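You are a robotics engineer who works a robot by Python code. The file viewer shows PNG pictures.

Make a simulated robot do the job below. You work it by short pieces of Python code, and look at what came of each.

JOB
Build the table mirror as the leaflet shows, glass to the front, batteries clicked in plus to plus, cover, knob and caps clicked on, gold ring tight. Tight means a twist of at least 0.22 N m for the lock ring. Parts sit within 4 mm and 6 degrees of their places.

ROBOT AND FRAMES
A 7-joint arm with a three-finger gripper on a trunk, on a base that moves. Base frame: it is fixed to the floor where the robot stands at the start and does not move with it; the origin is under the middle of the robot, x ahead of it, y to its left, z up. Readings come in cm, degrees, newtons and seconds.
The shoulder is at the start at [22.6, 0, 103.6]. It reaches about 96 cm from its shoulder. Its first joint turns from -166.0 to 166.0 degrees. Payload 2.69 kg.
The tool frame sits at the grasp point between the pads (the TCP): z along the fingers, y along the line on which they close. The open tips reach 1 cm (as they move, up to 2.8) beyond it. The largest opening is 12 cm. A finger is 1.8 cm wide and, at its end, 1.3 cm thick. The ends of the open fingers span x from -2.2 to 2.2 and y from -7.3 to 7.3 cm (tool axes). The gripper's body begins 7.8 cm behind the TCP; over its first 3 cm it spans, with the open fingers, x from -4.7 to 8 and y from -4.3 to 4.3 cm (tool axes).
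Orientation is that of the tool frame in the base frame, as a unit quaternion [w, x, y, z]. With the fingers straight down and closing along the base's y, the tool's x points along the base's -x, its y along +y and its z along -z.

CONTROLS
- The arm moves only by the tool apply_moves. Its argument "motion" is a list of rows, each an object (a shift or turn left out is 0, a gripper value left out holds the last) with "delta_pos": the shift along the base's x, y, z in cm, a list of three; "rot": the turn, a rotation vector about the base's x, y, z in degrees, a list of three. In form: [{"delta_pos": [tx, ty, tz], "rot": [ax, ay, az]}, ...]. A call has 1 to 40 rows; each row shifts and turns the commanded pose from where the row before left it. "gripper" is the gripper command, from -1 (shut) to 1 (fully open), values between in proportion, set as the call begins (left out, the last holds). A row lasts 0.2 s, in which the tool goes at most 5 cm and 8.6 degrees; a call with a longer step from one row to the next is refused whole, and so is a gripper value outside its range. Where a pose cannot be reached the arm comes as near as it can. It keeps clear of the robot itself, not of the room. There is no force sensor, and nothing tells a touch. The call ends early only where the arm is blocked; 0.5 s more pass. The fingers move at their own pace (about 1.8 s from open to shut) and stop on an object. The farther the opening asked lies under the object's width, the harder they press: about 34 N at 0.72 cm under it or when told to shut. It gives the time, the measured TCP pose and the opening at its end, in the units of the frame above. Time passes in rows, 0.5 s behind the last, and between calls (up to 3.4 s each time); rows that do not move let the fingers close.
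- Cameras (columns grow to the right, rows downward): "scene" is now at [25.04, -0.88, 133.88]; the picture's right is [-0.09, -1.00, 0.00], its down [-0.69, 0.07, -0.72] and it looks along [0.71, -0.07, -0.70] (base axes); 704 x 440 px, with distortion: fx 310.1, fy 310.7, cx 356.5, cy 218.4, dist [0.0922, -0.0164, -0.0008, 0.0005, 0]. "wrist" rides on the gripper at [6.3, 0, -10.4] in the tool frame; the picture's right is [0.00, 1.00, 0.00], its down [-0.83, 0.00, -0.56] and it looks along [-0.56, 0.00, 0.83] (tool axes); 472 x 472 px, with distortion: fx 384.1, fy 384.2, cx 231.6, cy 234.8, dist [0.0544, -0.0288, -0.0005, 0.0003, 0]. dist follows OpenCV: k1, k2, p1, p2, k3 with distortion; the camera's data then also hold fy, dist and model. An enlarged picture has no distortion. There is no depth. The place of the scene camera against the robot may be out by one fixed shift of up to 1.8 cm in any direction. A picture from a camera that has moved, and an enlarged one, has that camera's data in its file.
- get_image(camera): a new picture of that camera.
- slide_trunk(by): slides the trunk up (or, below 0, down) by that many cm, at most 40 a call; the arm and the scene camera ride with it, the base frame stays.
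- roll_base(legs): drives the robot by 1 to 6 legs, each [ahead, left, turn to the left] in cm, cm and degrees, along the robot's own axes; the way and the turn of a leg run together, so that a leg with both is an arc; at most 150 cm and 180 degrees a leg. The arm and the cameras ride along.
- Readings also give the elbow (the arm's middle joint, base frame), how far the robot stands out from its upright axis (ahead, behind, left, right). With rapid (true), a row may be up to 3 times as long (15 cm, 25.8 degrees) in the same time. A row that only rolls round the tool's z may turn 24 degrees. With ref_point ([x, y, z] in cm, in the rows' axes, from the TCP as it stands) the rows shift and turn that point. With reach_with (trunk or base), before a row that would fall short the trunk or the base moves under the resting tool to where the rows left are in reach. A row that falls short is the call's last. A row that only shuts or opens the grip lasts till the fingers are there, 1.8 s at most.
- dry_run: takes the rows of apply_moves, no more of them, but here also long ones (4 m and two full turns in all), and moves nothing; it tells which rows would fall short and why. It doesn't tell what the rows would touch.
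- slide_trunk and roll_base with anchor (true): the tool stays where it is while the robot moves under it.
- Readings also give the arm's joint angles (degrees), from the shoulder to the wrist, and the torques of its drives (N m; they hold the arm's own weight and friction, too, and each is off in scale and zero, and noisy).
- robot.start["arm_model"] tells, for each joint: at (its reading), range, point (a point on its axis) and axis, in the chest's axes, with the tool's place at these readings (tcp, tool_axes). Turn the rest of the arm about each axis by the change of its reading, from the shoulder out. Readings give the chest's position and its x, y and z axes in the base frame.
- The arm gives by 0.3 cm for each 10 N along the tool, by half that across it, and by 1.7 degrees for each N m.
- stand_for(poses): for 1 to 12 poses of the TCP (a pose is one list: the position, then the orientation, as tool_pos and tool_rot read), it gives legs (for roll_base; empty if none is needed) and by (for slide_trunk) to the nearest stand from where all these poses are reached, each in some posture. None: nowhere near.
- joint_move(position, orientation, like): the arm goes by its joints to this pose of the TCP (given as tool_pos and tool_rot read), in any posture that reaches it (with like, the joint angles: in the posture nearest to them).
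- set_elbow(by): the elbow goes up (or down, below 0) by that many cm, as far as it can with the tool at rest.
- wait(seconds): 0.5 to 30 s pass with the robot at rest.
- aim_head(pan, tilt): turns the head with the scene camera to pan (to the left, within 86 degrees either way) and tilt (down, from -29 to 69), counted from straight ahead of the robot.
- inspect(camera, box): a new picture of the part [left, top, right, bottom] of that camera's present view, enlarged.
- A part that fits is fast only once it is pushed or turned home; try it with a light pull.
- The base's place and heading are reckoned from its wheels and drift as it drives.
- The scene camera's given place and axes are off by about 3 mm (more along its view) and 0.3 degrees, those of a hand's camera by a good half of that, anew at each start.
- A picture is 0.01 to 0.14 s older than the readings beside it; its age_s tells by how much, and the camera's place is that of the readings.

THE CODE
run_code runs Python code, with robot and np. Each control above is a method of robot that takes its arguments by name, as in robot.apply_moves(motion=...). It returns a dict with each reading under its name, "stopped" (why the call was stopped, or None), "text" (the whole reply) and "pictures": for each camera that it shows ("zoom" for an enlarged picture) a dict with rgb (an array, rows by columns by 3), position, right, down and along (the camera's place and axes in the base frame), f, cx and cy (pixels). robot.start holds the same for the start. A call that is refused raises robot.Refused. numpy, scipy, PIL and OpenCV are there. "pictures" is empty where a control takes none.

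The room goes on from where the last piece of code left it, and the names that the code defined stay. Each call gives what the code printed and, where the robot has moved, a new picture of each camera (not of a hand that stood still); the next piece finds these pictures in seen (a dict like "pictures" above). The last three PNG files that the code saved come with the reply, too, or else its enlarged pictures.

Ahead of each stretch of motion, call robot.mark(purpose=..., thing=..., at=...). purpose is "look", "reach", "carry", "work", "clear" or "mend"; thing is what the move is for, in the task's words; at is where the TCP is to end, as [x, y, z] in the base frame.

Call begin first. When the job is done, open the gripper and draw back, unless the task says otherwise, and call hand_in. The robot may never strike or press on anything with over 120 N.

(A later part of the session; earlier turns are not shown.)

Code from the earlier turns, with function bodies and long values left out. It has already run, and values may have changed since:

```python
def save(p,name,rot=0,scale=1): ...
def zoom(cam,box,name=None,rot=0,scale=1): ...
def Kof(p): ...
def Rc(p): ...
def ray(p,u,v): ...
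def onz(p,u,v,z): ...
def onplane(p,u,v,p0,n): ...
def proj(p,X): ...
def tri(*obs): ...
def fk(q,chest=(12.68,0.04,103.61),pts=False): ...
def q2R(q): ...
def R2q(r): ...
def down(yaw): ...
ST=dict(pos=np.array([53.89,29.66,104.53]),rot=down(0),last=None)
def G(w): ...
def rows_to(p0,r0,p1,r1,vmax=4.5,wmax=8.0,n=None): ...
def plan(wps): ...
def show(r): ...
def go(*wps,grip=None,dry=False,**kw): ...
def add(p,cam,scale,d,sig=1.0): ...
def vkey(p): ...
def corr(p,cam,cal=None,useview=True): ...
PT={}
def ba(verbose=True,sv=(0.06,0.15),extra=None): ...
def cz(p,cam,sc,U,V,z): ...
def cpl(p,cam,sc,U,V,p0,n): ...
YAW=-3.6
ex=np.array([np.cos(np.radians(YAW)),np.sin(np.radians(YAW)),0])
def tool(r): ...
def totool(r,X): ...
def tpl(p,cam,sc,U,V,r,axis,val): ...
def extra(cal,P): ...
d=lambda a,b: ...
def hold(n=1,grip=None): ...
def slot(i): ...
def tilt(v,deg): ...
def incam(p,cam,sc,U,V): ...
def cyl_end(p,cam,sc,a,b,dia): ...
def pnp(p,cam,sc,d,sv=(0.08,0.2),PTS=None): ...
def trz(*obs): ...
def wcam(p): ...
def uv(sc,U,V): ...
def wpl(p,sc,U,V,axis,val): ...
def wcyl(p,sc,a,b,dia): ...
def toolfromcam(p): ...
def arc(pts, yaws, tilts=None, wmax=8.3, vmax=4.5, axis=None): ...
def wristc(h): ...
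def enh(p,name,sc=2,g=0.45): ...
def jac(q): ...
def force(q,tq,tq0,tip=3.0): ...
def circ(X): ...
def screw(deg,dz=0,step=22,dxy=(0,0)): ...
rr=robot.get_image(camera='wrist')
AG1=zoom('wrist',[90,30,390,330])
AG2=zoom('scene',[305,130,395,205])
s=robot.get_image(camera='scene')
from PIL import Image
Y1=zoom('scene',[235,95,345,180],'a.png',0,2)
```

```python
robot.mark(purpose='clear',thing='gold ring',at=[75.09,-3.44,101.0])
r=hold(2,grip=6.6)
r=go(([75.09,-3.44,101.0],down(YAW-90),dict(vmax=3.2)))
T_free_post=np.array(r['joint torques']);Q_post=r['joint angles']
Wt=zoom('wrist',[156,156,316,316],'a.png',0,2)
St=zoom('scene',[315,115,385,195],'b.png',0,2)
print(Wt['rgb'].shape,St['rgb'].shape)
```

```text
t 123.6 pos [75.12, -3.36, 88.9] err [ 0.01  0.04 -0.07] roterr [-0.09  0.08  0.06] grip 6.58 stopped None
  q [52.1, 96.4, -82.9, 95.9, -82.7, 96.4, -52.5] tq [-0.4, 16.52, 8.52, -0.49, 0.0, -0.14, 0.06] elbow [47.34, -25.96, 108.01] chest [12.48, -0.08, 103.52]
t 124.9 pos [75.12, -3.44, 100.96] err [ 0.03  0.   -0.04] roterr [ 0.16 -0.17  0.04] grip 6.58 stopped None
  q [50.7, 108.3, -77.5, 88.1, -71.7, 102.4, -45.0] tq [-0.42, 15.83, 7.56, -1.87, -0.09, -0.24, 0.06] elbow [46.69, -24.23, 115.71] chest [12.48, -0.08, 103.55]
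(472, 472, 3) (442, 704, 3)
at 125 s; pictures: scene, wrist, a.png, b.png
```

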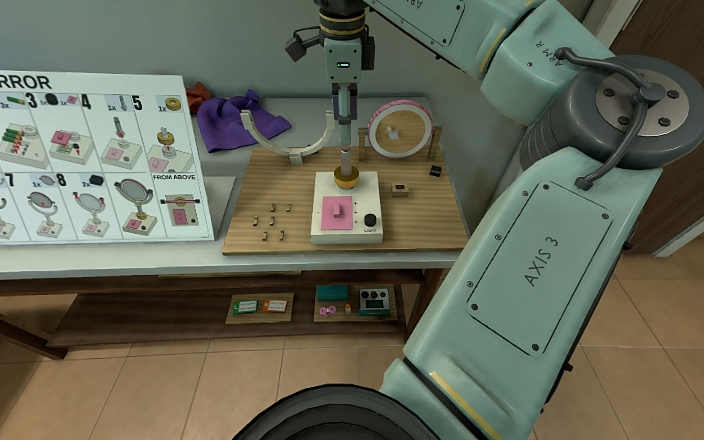

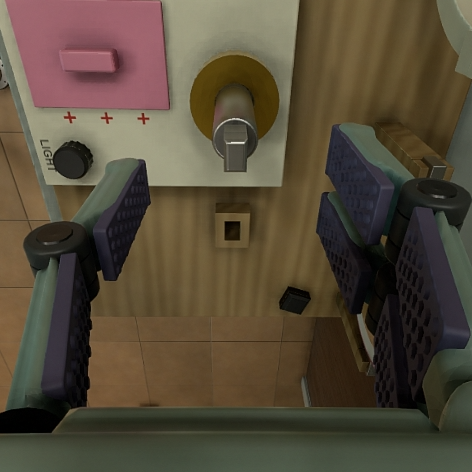

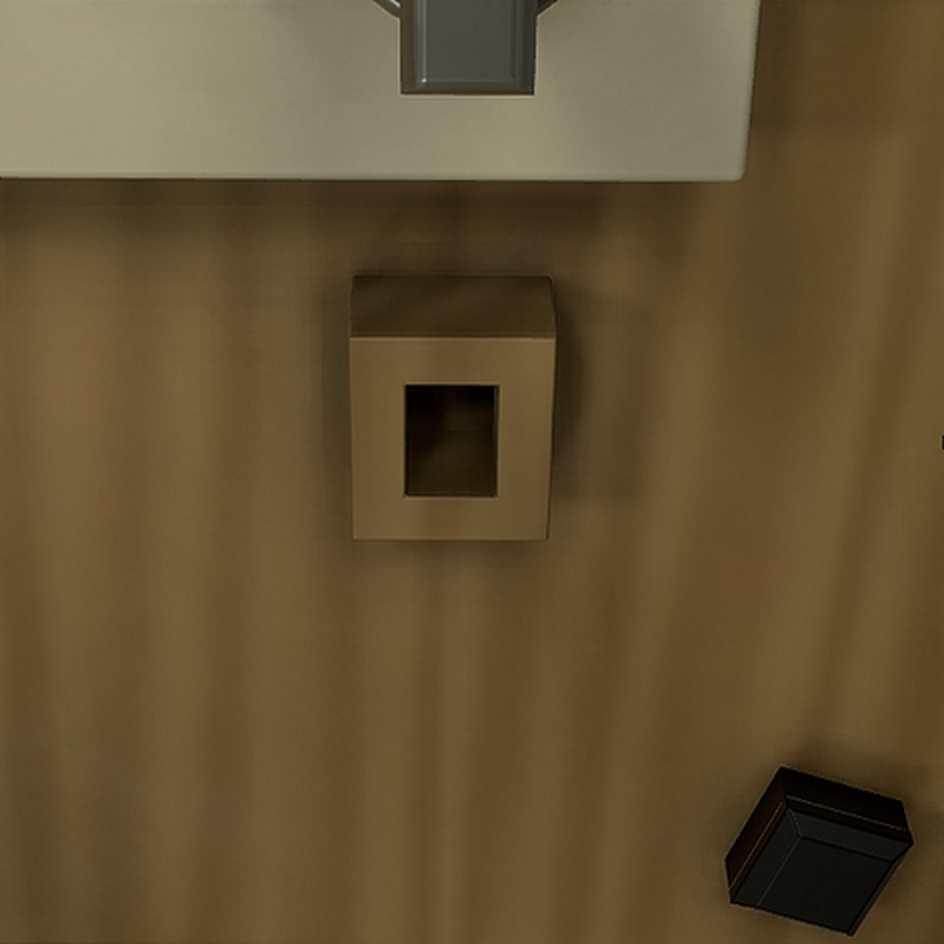

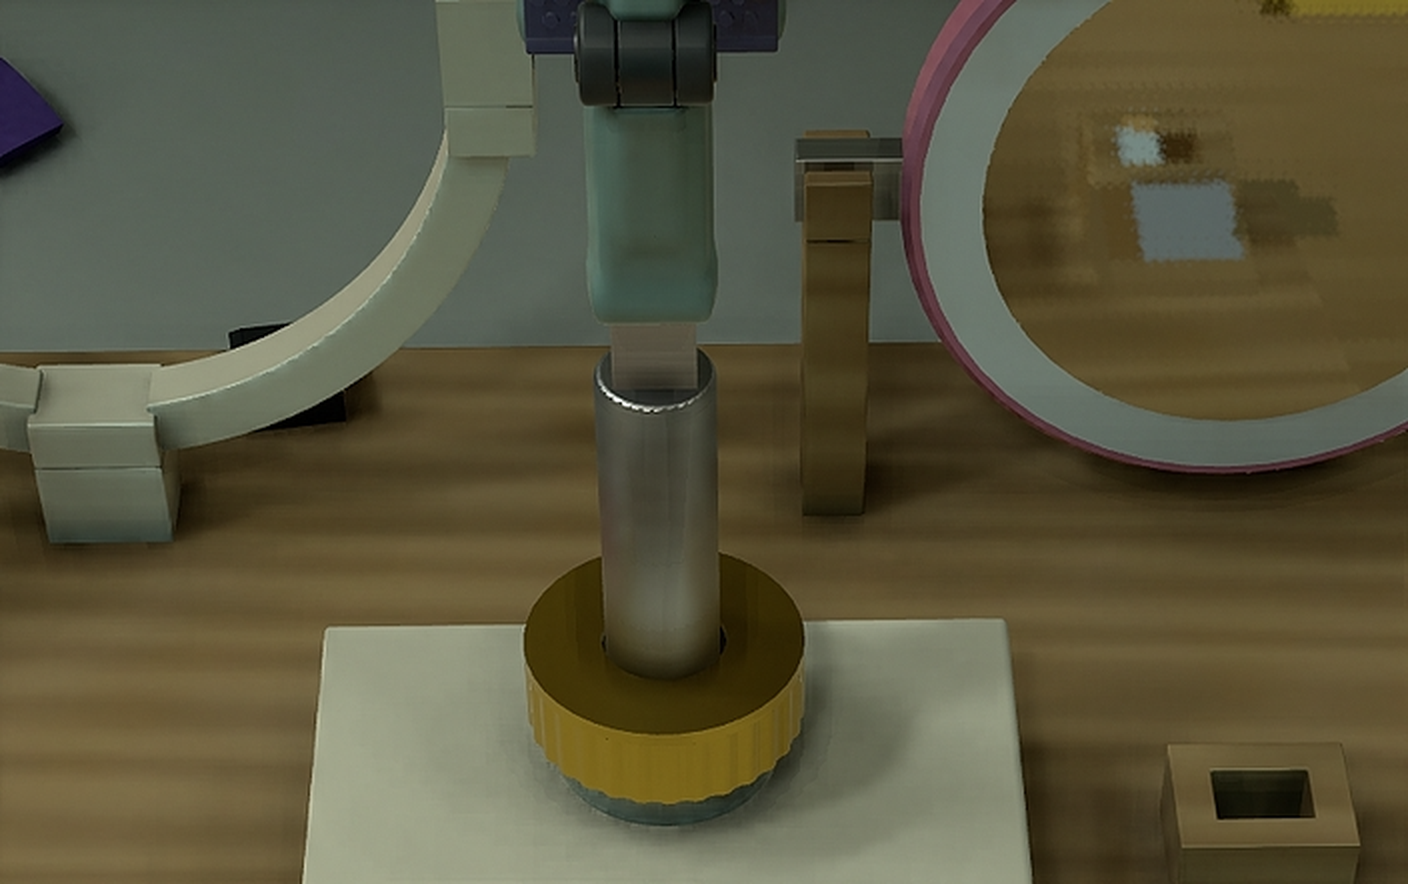

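```python
Wt=zoom('wrist',[195,100,275,180],'a.png',0,2)
Wc2=zoom('wrist',[255,260,335,340],'b.png',0,2)
Y4=zoom('scene',[235,100,345,170],'c.png',0,2)
W_full=seen['wrist']
print({k:np.round(v,2).tolist() for k,v in PT.items()})
```

```text
{'BL': [79.2, 3.3, 84.99], 'BR': [78.41, -10.62, 84.9], 'FL': [61.39, 4.4, 84.89], 'FLb': [61.37, 4.36, 81.75], 'FR': [60.51, -9.52, 84.89], 'FRb': [60.65, -9.58, 81.59], 'M1': [64.29, 3.07, 85.01], 'M2': [66.78, 2.91, 85.01], 'M3': [69.27, 2.75, 85.01], 'P1': [63.75, -4.52, 85.01], 'P2': [66.24, -4.68, 85.01], 'P3': [68.73, -4.84, 85.01], 'b1plus': [63.96, 10.62, 83.31], 'b2plus': [68.1, 16.23, 83.32], 'b3plus': [71.5, 9.63, 83.33], 'bayBL': [70.91, 1.7, 84.96], 'bayBR': [70.54, -4.08, 84.94], 'bayFL': [62.36, 2.24, 84.93], 'bayFR': [62.0, -3.53, 85.01], 'cvBL': [83.54, 18.99, 82.31], 'cvBR': [85.49, 13.15, 82.24], 'cvFL': [75.06, 16.38, 82.24], 'cvFR': [76.81, 10.54, 82.22], 'jm1': [63.14, 1.02, 84.07], 'jm2': [64.93, 0.9, 84.08], 'jm3': [65.63, 0.86, 84.07], 'jm4': [67.41, 0.76, 84.1], 'jm5': [68.11, 0.71, 84.08], 'jm6': [69.92, 0.59, 84.08], 'jp1': [62.91, -2.38, 84.05], 'jp2': [64.7, -2.49, 84.09], 'jp3': [65.4, -2.54, 84.08], 'jp4': [67.2, -2.65, 84.09], 'jp5': [67.9, -2.7, 84.08], 'jp6': [69.69, -2.82, 84.08], 'pin': [63.42, -7.33, 85.94], 'skBL': [75.94, -2.42, 87.17], 'skBR': [75.79, -4.56, 87.17], 'skFL': [74.35, -2.32, 87.17], 'skFR': [74.28, -4.47, 87.12], 'tBf3': [72.83, 8.85, 85.81], 'tBn3': [72.93, 10.71, 85.79], 'tBf4': [72.52, 8.83, 82.19], 'hFL': [62.11, 2.39, 86.8], 'hFR': [61.71, -3.74, 86.69], 'c1BL': [92.24, 5.71, 82.74], 'ftFL': [86.38, 9.76, 81.68], 'ftFR': [86.19, 7.0, 81.68], 'hubBL': [88.52, 9.6, 84.86], 'hubBR': [88.33, 6.88, 84.9], 'hubFL': [86.37, 9.73, 84.94], 'hubFR': [86.19, 7.02, 84.96], 'knob': [91.27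, 8.05, 83.11], 'Lc': [61.21, -5.97, 84.97], 'Lt': [61.77, -6.01, 85.0], 'Tf': [61.05, -8.2, 85.04], 'Tt': [61.6, -8.45, 85.02], 'kH': [63.48, -7.25, 88.5], 'hoFL': [73.02, -13.62, 81.53], 'hoFR': [72.8, -17.18, 81.53], 'postT': [74.32, -15.46, 92.53], 'cBL': [71.14, 1.91, 85.21], 'cBR': [70.71, -4.27, 85.22], 'ring': [62.97, -20.02, 83.31]}
at 125 s; pictures: a.png, b.png, c.png
```

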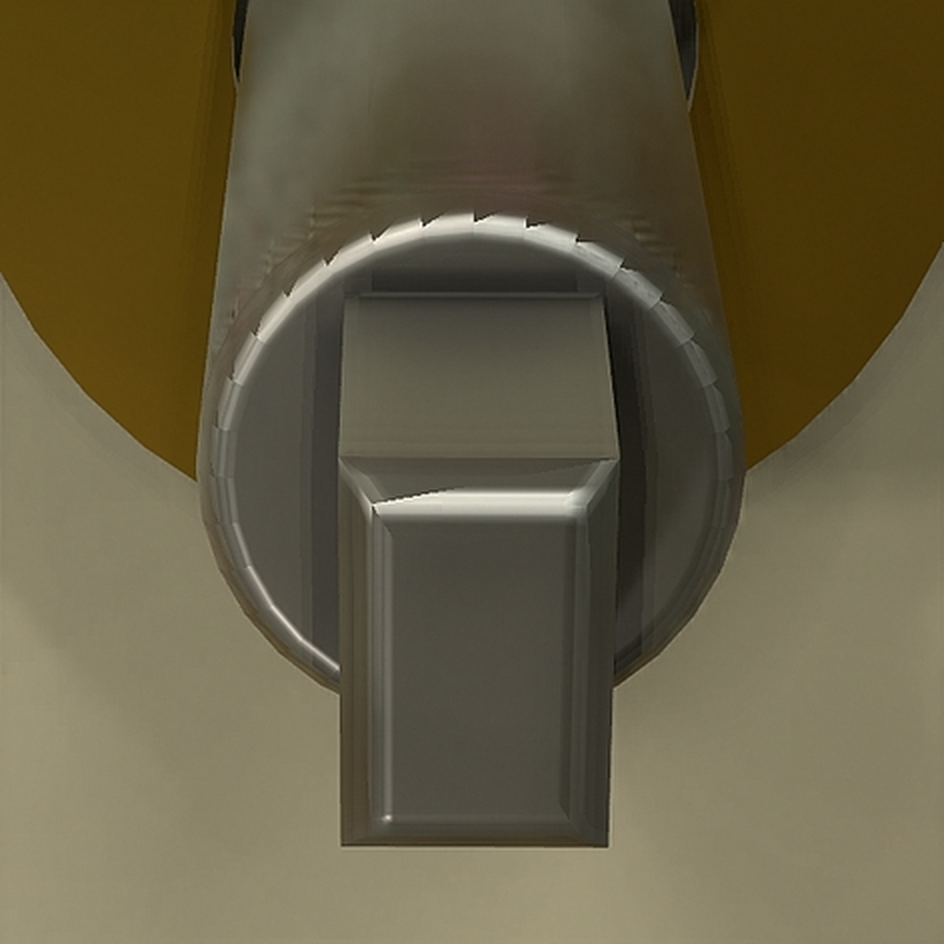

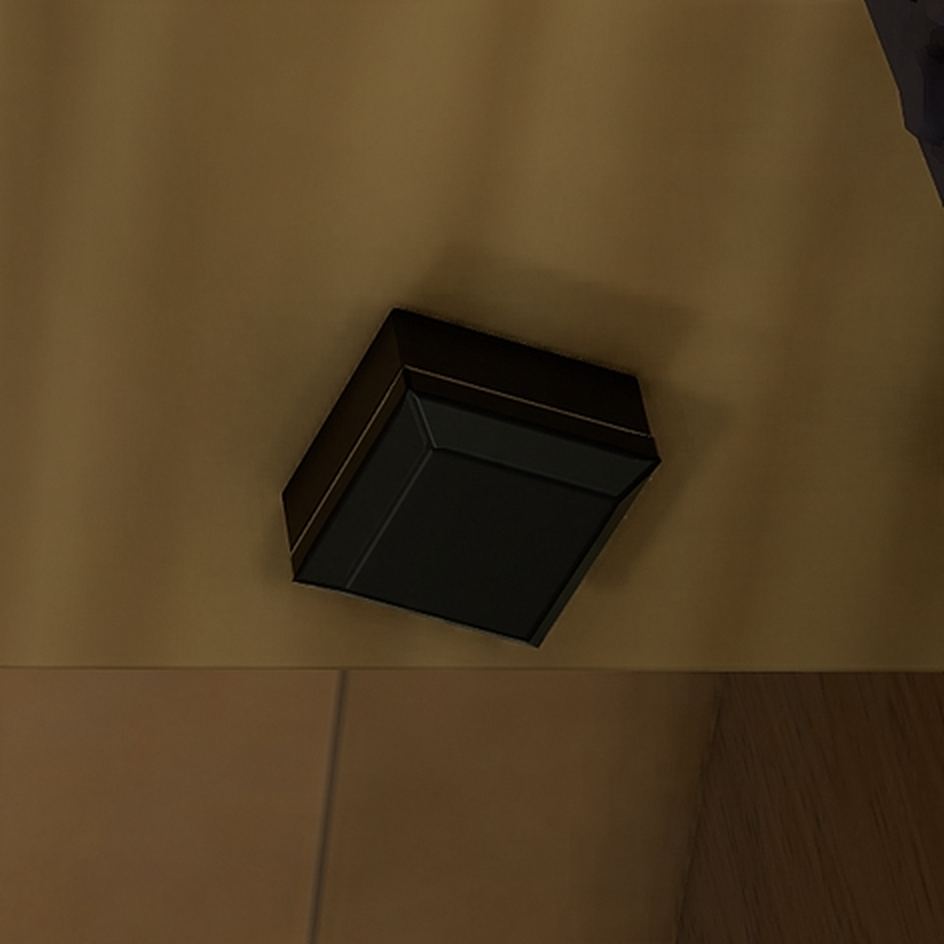

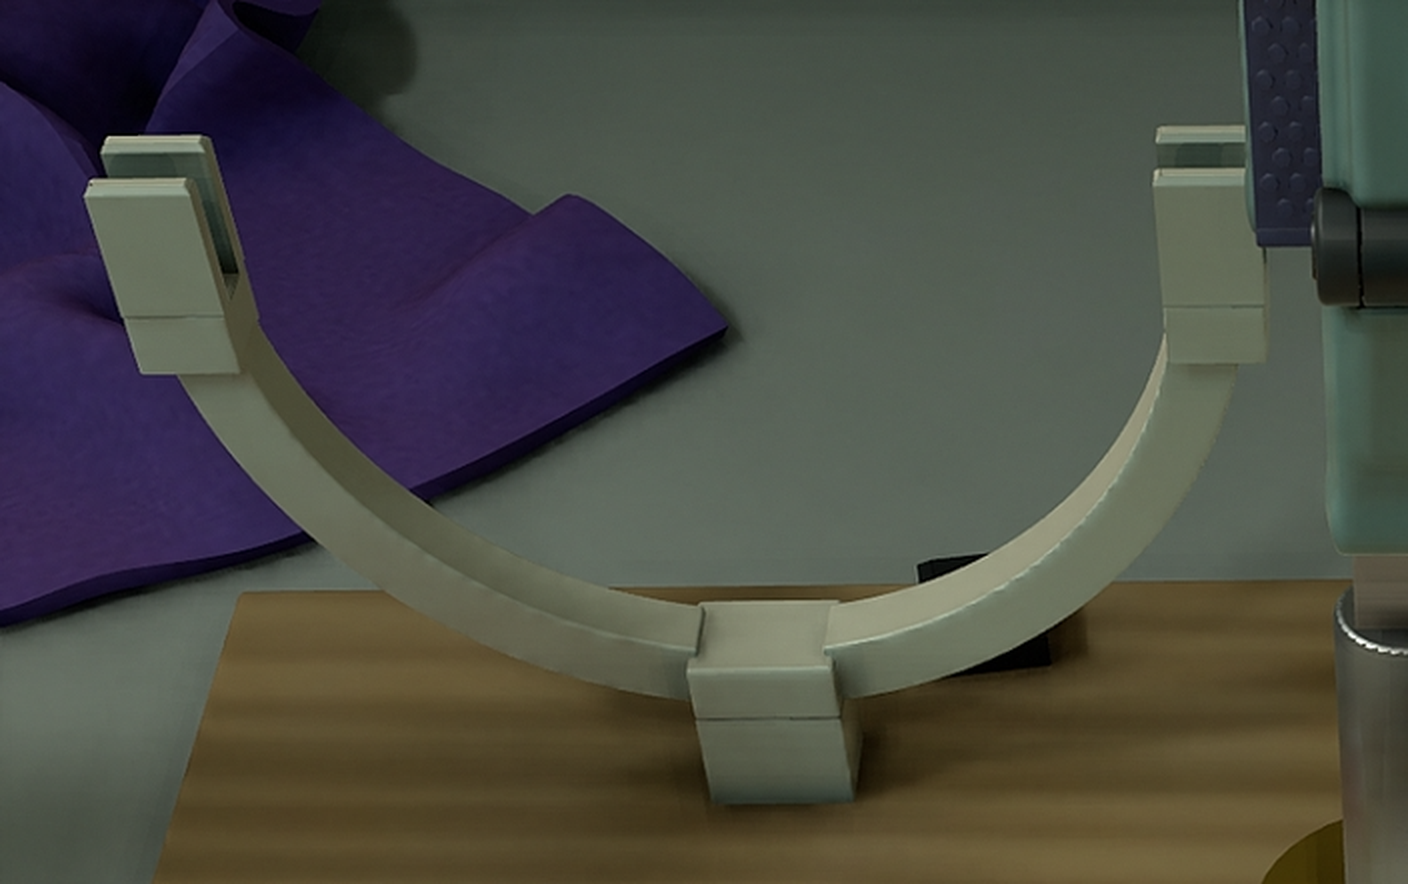

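```python
Wp=zoom('wrist',[50,60,190,200],'a.png',0,2)
Wq=zoom('wrist',[200,150,310,260],'b.png',0,2)
Sm=zoom('scene',[350,90,460,185],'c.png',0,2)
for z in (95.85,96.0,96.15):
    c=np.array([cz(Wt,'w',2,U,V,z) for U,V in [(339,457),(619,459),(608,846),(341,845)]]);print(z,c.mean(0),np.linalg.norm(np.diff(np.r_[c,c[:1]],axis=0),axis=1))
print([cz(Wt,'w',2,U,V,94.35) for U,V in [(345,293),(605,295),(197,470),(746,470)]])
print(toolfromcam(Wt)[0])
```

```text
95.85 [75.02 -3.49 95.85] [1.  1.5 1.  1.5]
96.0 [75.03 -3.42 96.  ] [0.99 1.49 0.99 1.49]
96.15 [75.03 -3.36 96.15] [0.98 1.47 0.99 1.48]
[array([74.58, -2.59, 94.35]), array([75.58, -2.66, 94.35]), array([73.95, -3.26, 94.35]), array([76.1 , -3.38, 94.35])]
[ 75.03  -3.46 100.99]
at 125 s; pictures: a.png, b.png, c.png
```

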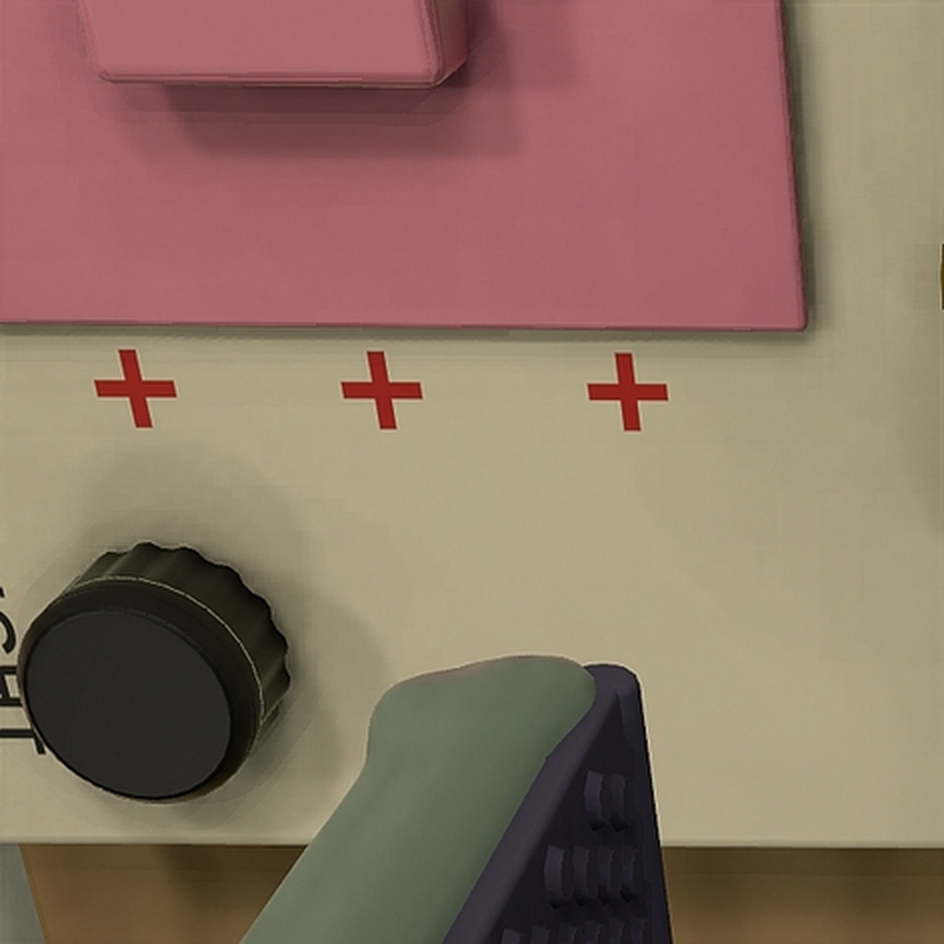

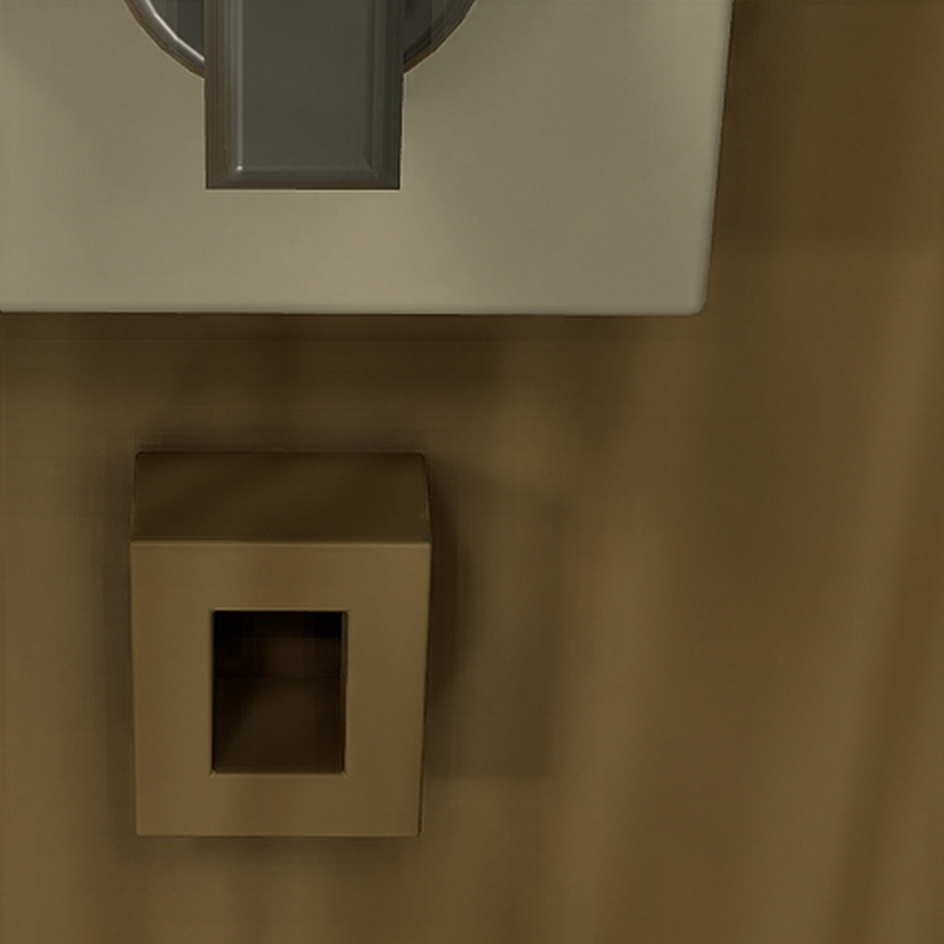

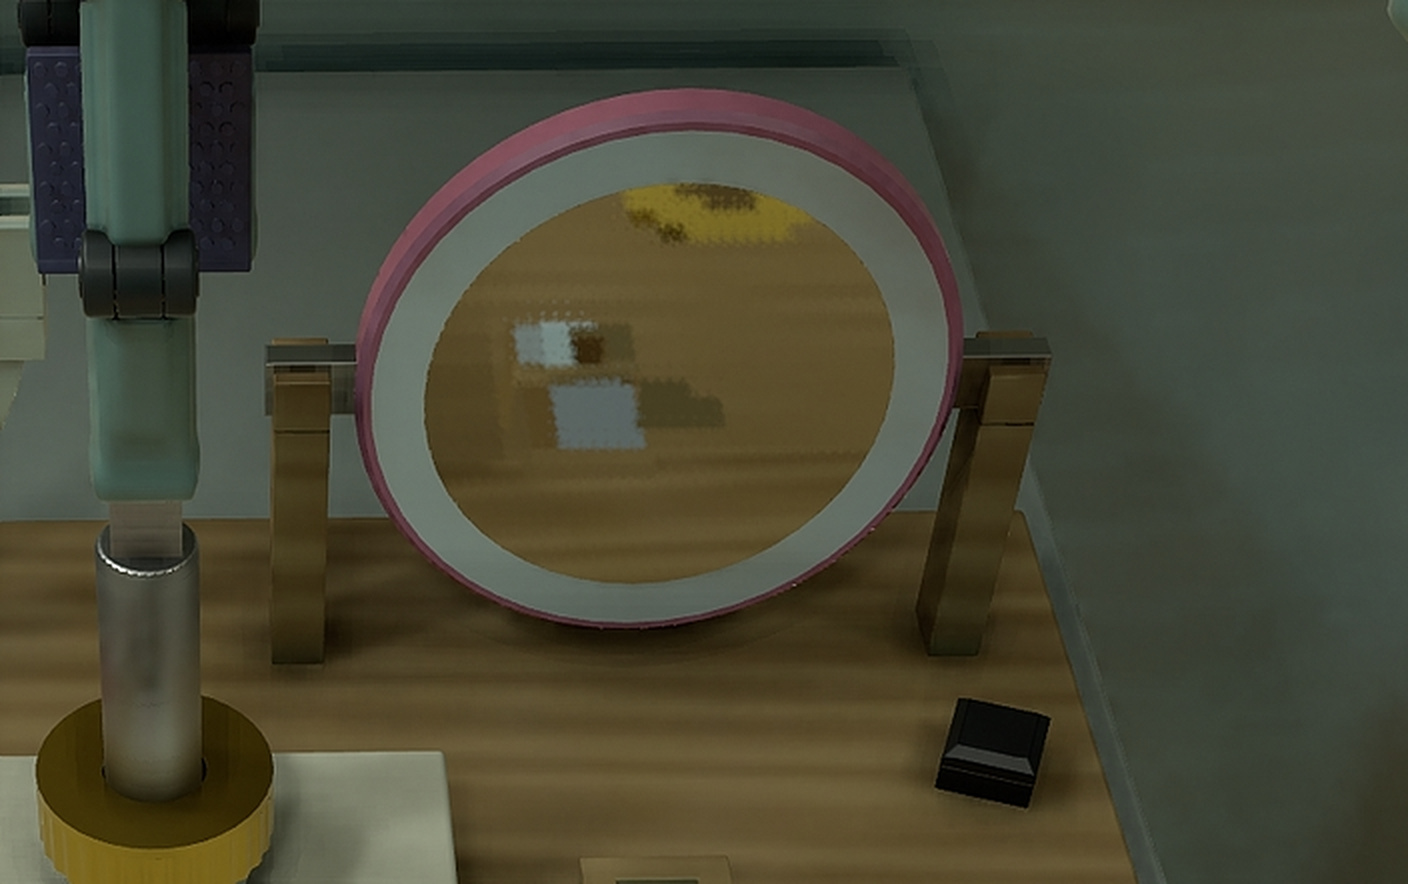

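```python
for n,(U,V) in dict(P1=(135,388),P2=(382,390),P3=(628,392)).items(): print(n,cz(Wp,'w',2,U,V,85.02),PT[n])
print('BR',cz(Wq,'w',2,706,316,84.95),PT['BR'])
for n,(U,V) in dict(hubFL=(687,668),hubFR=(833,666),hubBL=(701,603),hubBR=(839,601)).items(): print(n,cz(Y4,'s',2,U,V,84.93),PT[n])
for n,(U,V) in dict(ftFL=(712,803),ftFR=(854,801)).items(): print(n,cz(Y4,'s',2,U,V,81.68),PT[n])
# tenon in the scene picture: plane of its front face
for U,V in [(612,388),(697,388),(611,325),(696,325)]: print(cpl(St,'s',2,U,V,np.array([75.05,-3.44,0])-0.5*ex,ex))
for U,V in [(595,378),(717,378)]: print('shaft',cpl(St,'s',2,U,V,np.array([75.05,-3.44,0]),ex))
# fork fronts on the plane of their front faces
hc=np.mean([PT[k] for k in('hubFL','hubFR','hubBL','hubBR')],0);print('hubc',hc)
for U,V in [(85,195),(195,195),(123,317),(226,317),(141,374),(239,373),(1153,184),(1164,306),(1264,306),(1168,363),(1266,362)]:
    print((U,V),cpl(Y4,'s',2,U,V,hc-0.9*ex,ex))
for U,V in [(697,718),(841,717)]: print('hub line',cpl(Y4,'s',2,U,V,hc-1.07*ex,ex))
```

```text
P1 [63.71 -4.48 85.02] [63.75 -4.52 85.01]
P2 [66.21 -4.65 85.02] [66.24 -4.68 85.01]
P3 [68.7  -4.82 85.02] [68.73 -4.84 85.01]
BR [ 78.33 -10.63  84.95] [ 78.41 -10.62  84.9 ]
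hubFL [86.37  9.7  84.93] [86.37  9.73 84.94]
hubFR [86.21  6.93 84.93] [86.19  7.02 84.96]
hubBL [88.35  9.53 84.93] [88.52  9.6  84.86]
hubBR [88.19  6.87 84.93] [88.33  6.88 84.9 ]
ftFL [86.3   9.73 81.68] [86.38  9.76 81.68]
ftFR [86.13  6.95 81.68] [86.19  7.   81.68]
[74.6  -2.65 94.21]
[74.5  -4.15 94.19]
[74.6  -2.68 95.57]
[74.5  -4.16 95.54]
shaft [75.12 -2.37 94.05]
shaft [74.98 -4.54 94.01]
hubc [87.35  8.31 84.92]
(85, 195) [87.08 18.29 95.01]
(195, 195) [86.96 16.43 94.99]
(123, 317) [87.08 18.29 92.62]
(226, 317) [86.97 16.51 92.59]
(141, 374) [87.08 18.29 91.45]
(239, 373) [86.97 16.56 91.45]
(1153, 184) [85.94  0.13 95.02]
(1164, 306) [85.93  0.11 92.61]
(1264, 306) [85.82 -1.64 92.59]
(1168, 363) [85.93  0.12 91.45]
(1266, 362) [85.82 -1.62 91.45]
hub line [86.37  9.7  83.73]
hub line [86.19  6.94 83.72]
at 125 s; pictures: none, as the robot has not moved
```

```python
TEN=np.array([75.06,-3.43,96.15])
robot.mark(purpose='reach',thing='yoke',at=[87.3,8.3,85.8])
w=arc([[81.5,2.8,100.4],[86.3,7.4,97.0],[87.28,8.3,90.0]],(YAW-90,YAW-90),vmax=3.6)
go(*w,([87.28,8.3,85.8],None),dry=True)
r=go(*w,grip=3.6)
Wy=zoom('wrist',[150,110,320,280],'a.png',0,2)
Sy=zoom('scene',[235,85,345,175],'b.png',0,2)
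```

```text
every row is in reach
t 126.7 pos [87.51, 8.18, 89.93] err [ 0.23 -0.12 -0.07] roterr [ 0.16 -0.01  0.04] grip 3.55 stopped None
  q [22.8, 100.0, -90.2, 59.3, -81.2, 94.8, -49.6] tq [0.13, 20.53, 6.67, -0.64, -0.06, -0.2, 0.0] elbow [56.58, -10.45, 109.82] chest [12.65, -0.06, 103.53]
at 127 s; pictures: scene, wrist, a.png, b.png
```

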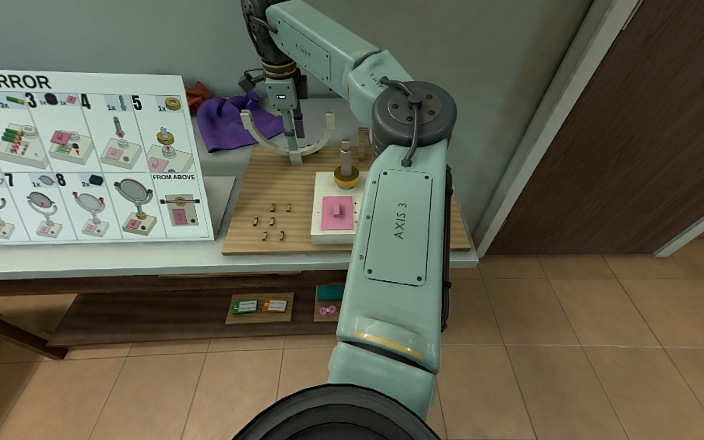

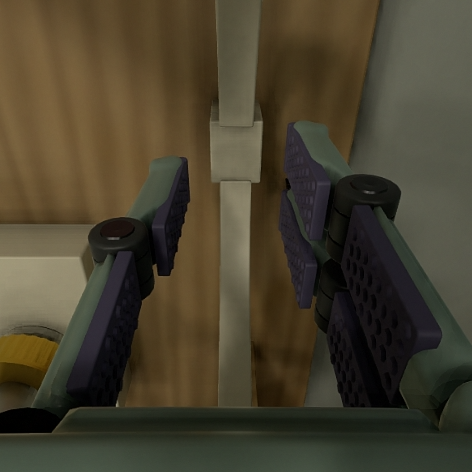

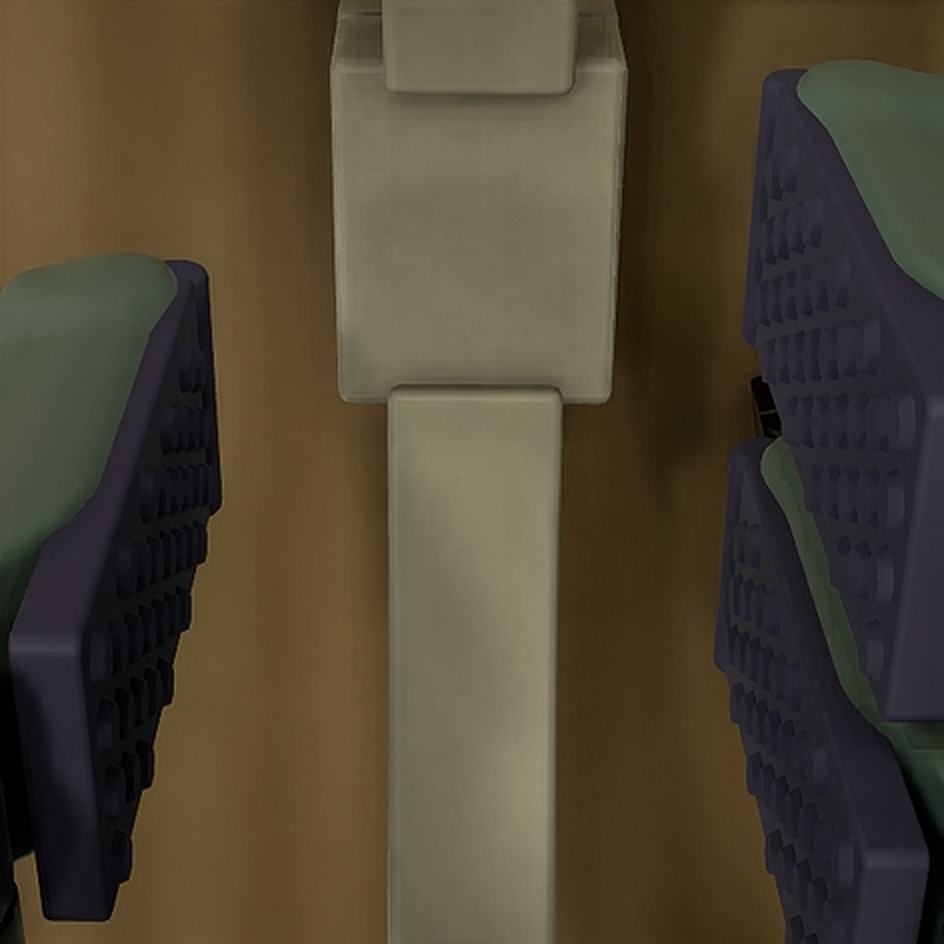

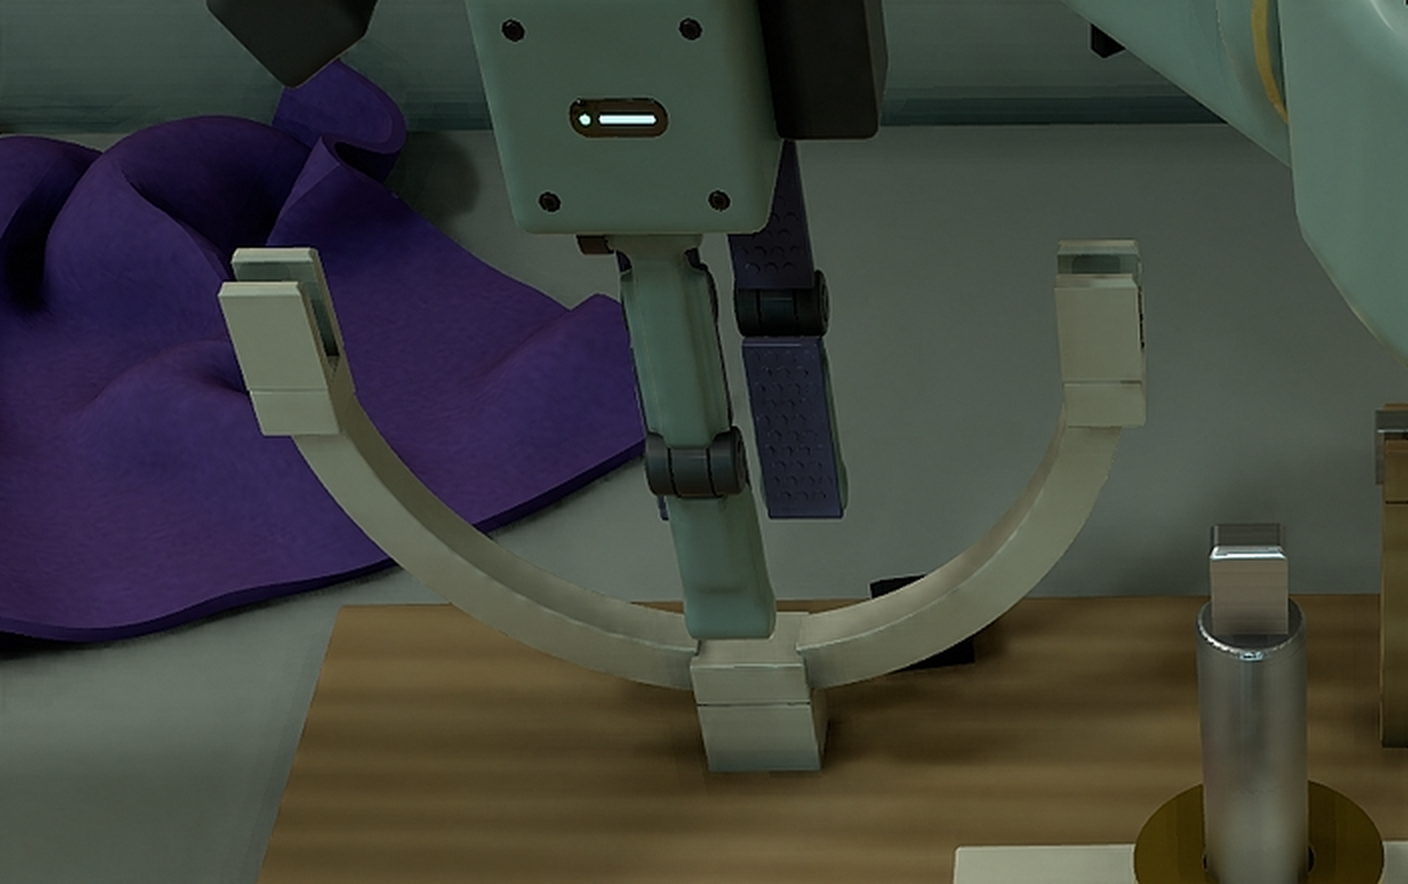

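```python
for zt in (4.9,5.05,5.2):
    c=np.array([wpl(Wy,2,U,V,2,zt) for U,V in [(331,66),(628,66),(611,403),(339,403)]]);print(zt,c.mean(0),np.linalg.norm(np.diff(np.r_[c,c[:1]],axis=0),axis=1))
print(c)
print(toolfromcam(Wy)[0])
c=np.array([cz(Wy,'w',2,U,V,84.93) for U,V in [(331,66),(628,66),(611,403),(339,403)]]);print(c.mean(0))
for zt in (4.9,5.05,5.2):
    c=np.array([wpl(Wt,2,U,V,2,zt) for U,V in [(339,457),(619,459),(608,846),(341,845)]]);print('tenon',zt,c.mean(0))
# camera box corner
for U,V in [(290,88),(207,5)]: print(cpl(Sy,'s',2,U,V,np.array([87.3,8.3,0])-1.5*ex,ex))
print(cpl(Y1,'s',2,868,417,np.array([75.1,-3.4,0])-1.0*ex,ex)-np.array([75.1,-3.4,89]),cpl(Y1,'s',2,772,268,np.array([75.1,-3.4,0])-1.0*ex,ex)-np.array([75.1,-3.4,89]))
for U,V in [(1211,560),(1287,560),(1216,633),(1289,633),(1213,545),(1283,545)]: print(cpl(Sy,'s',2,U,V,np.array([75.05,-3.44,0])-0.5*ex,ex))
```

```text
4.9 [0.16 0.01 4.9 ] [2.17 2.71 2.18 2.71]
5.05 [0.1  0.01 5.05] [2.19 2.74 2.2  2.74]
5.2 [0.04 0.01 5.2 ] [2.21 2.76 2.22 2.76]
[[ 1.42 -1.08  5.2 ]
 [ 1.42  1.13  5.2 ]
 [-1.35  1.11  5.2 ]
 [-1.35 -1.11  5.2 ]]
[87.32  8.3  89.86]
[87.34  8.45 84.93]
tenon 4.9 [ 0.06 -0.01  4.9 ]
tenon 5.05 [ 0.   -0.01  5.05]
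tenon 5.2 [-0.06 -0.01  5.2 ]
[ 86.24  15.37 100.17]
[ 86.32  16.56 101.94]
[-0.54  7.3   8.96] [-0.46  8.57 11.99]
[74.6  -2.68 96.  ]
[74.5  -4.15 95.98]
[74.59 -2.72 94.25]
[74.5  -4.17 94.23]
[74.59 -2.73 96.35]
[74.51 -4.08 96.33]
at 127 s; pictures: none, as the robot has not moved
```

```python
robot.mark(purpose='reach',thing='yoke',at=[87.29,8.38,85.8])
r=go(([87.29,8.38,85.8],None,dict(n=2)))
r=hold(1,grip=1.2)
Wy2=zoom('wrist',[150,130,320,300],'a.png',0,2)
Sy2=zoom('scene',[235,85,345,175],'b.png',0,2)
```

```text
t 127.4 pos [87.38, 8.33, 85.73] err [ 0.09 -0.05 -0.07] roterr [ 0.16 -0.17  0.04] grip 3.55 stopped None
  q [23.4, 96.9, -92.0, 61.1, -83.0, 91.5, -48.7] tq [-0.02, 21.08, 7.01, -0.04, -0.03, -0.19, 0.03] elbow [56.89, -11.08, 107.86] chest [12.68, -0.06, 103.52]
t 128.4 pos [87.36, 8.32, 85.75] err [ 0.07 -0.06 -0.05] roterr [ 0.16 -0.17  0.04] grip 2.21 stopped None
  q [23.5, 97.0, -92.0, 61.2, -83.0, 91.5, -48.7] tq [-0.14, 20.89, 6.71, -0.89, 0.07, -0.13, 0.01] elbow [56.89, -11.08, 107.86] chest [12.67, -0.06, 103.52]
at 128 s; pictures: scene, wrist, a.png, b.png
```

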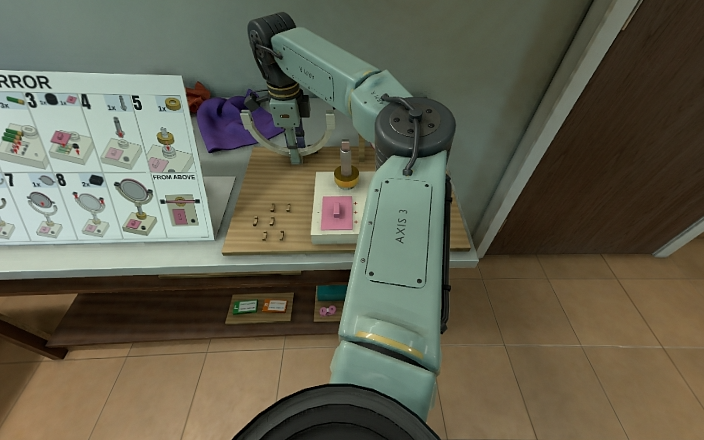

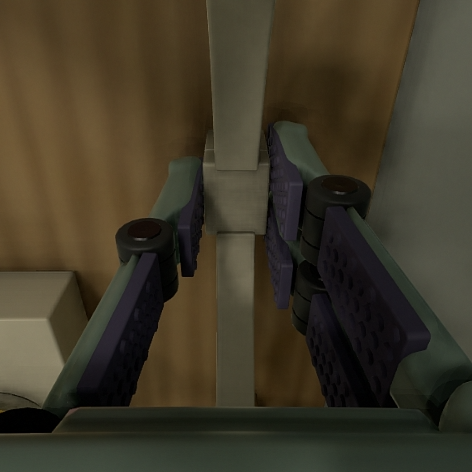

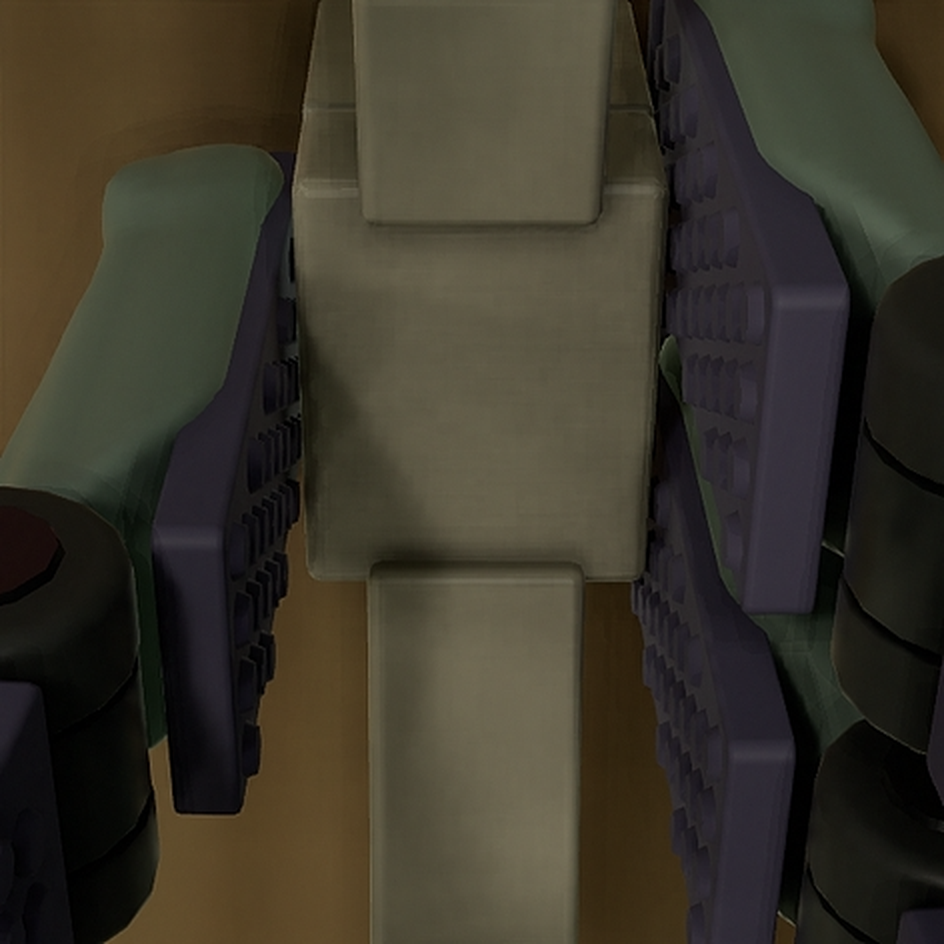

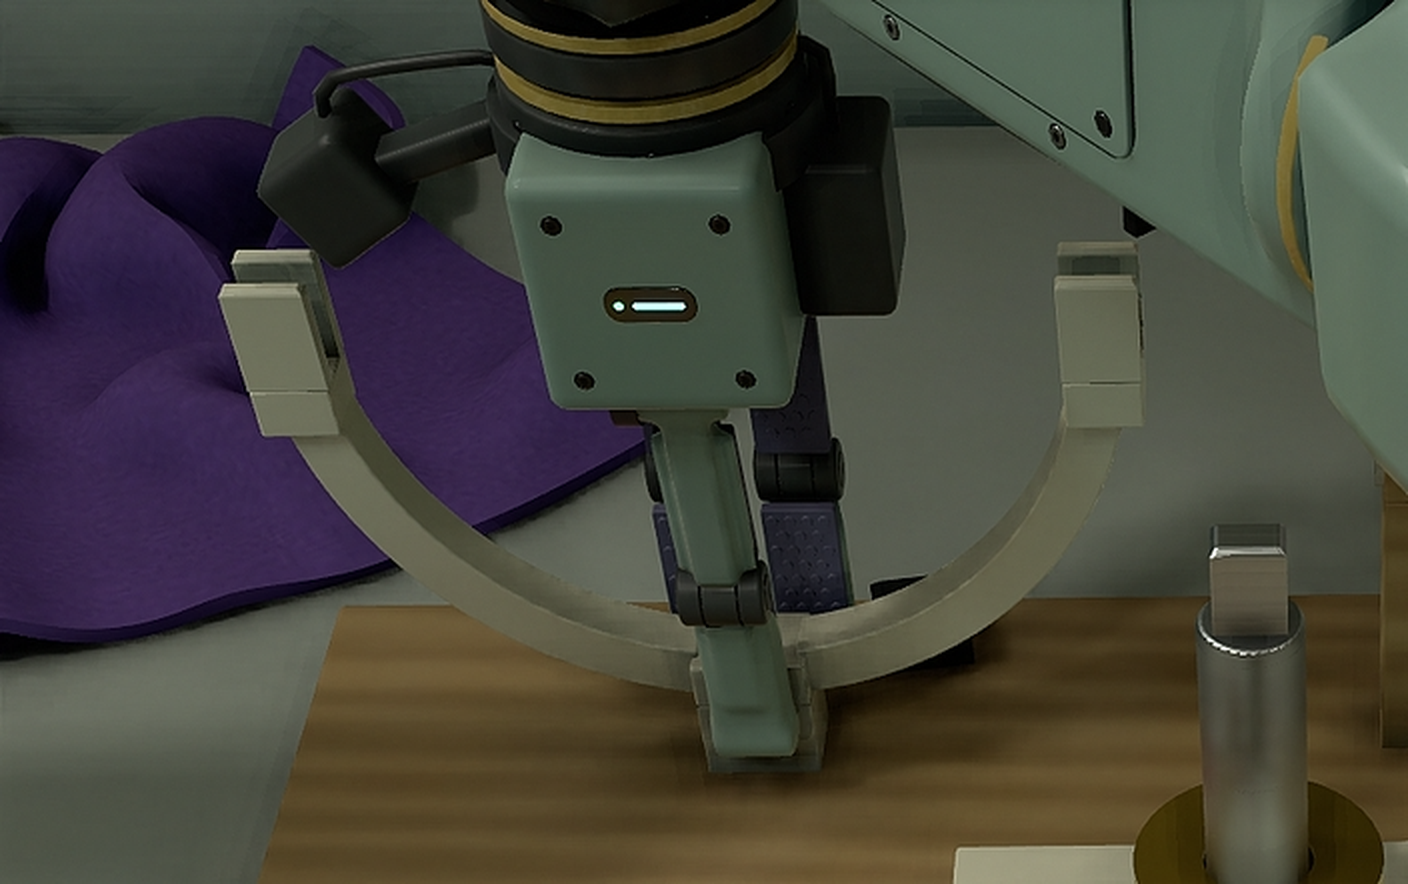

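```python
c=np.array([wpl(Wy2,2,U,V,2,0.85) for U,V in [(293,187),(668,189),(644,581),(309,579)]]);print(c.mean(0),np.linalg.norm(np.diff(np.r_[c,c[:1]],axis=0),axis=1))
robot.mark(purpose='carry',thing='yoke',at=[75.09,-3.44,98.4])
w=arc([[87.2,8.3,89.5],[84.3,5.5,98.5],[78.6,0,102.2],[75.09,-3.44,101.1]],(YAW-90,YAW-90),vmax=3.3)
r=go(*w)
T0y=np.array(r['joint torques'])
Wy3=zoom('wrist',[150,60,320,300],'a.png',0,2)
Sy3=zoom('scene',[280,60,410,190],'b.png',0,2)
Sy4=zoom('scene',[320,115,370,160],'c.png',0,2)
```

```text
[ 0.09 -0.02  0.85] [2.15 2.71 2.16 2.7 ]
t 130.7 pos [75.24, -3.49, 101.05] err [ 0.15 -0.05 -0.05] roterr [ 0.24 -0.09  0.04] grip 2.21 stopped None
  q [50.8, 108.6, -77.7, 88.1, -71.3, 102.1, -45.1] tq [-0.18, 16.57, 8.02, -2.34, 0.06, -0.02, -0.04] elbow [46.91, -24.23, 115.78] chest [12.67, -0.05, 103.52]
at 131 s; pictures: scene, wrist, a.png, b.png, c.png
```

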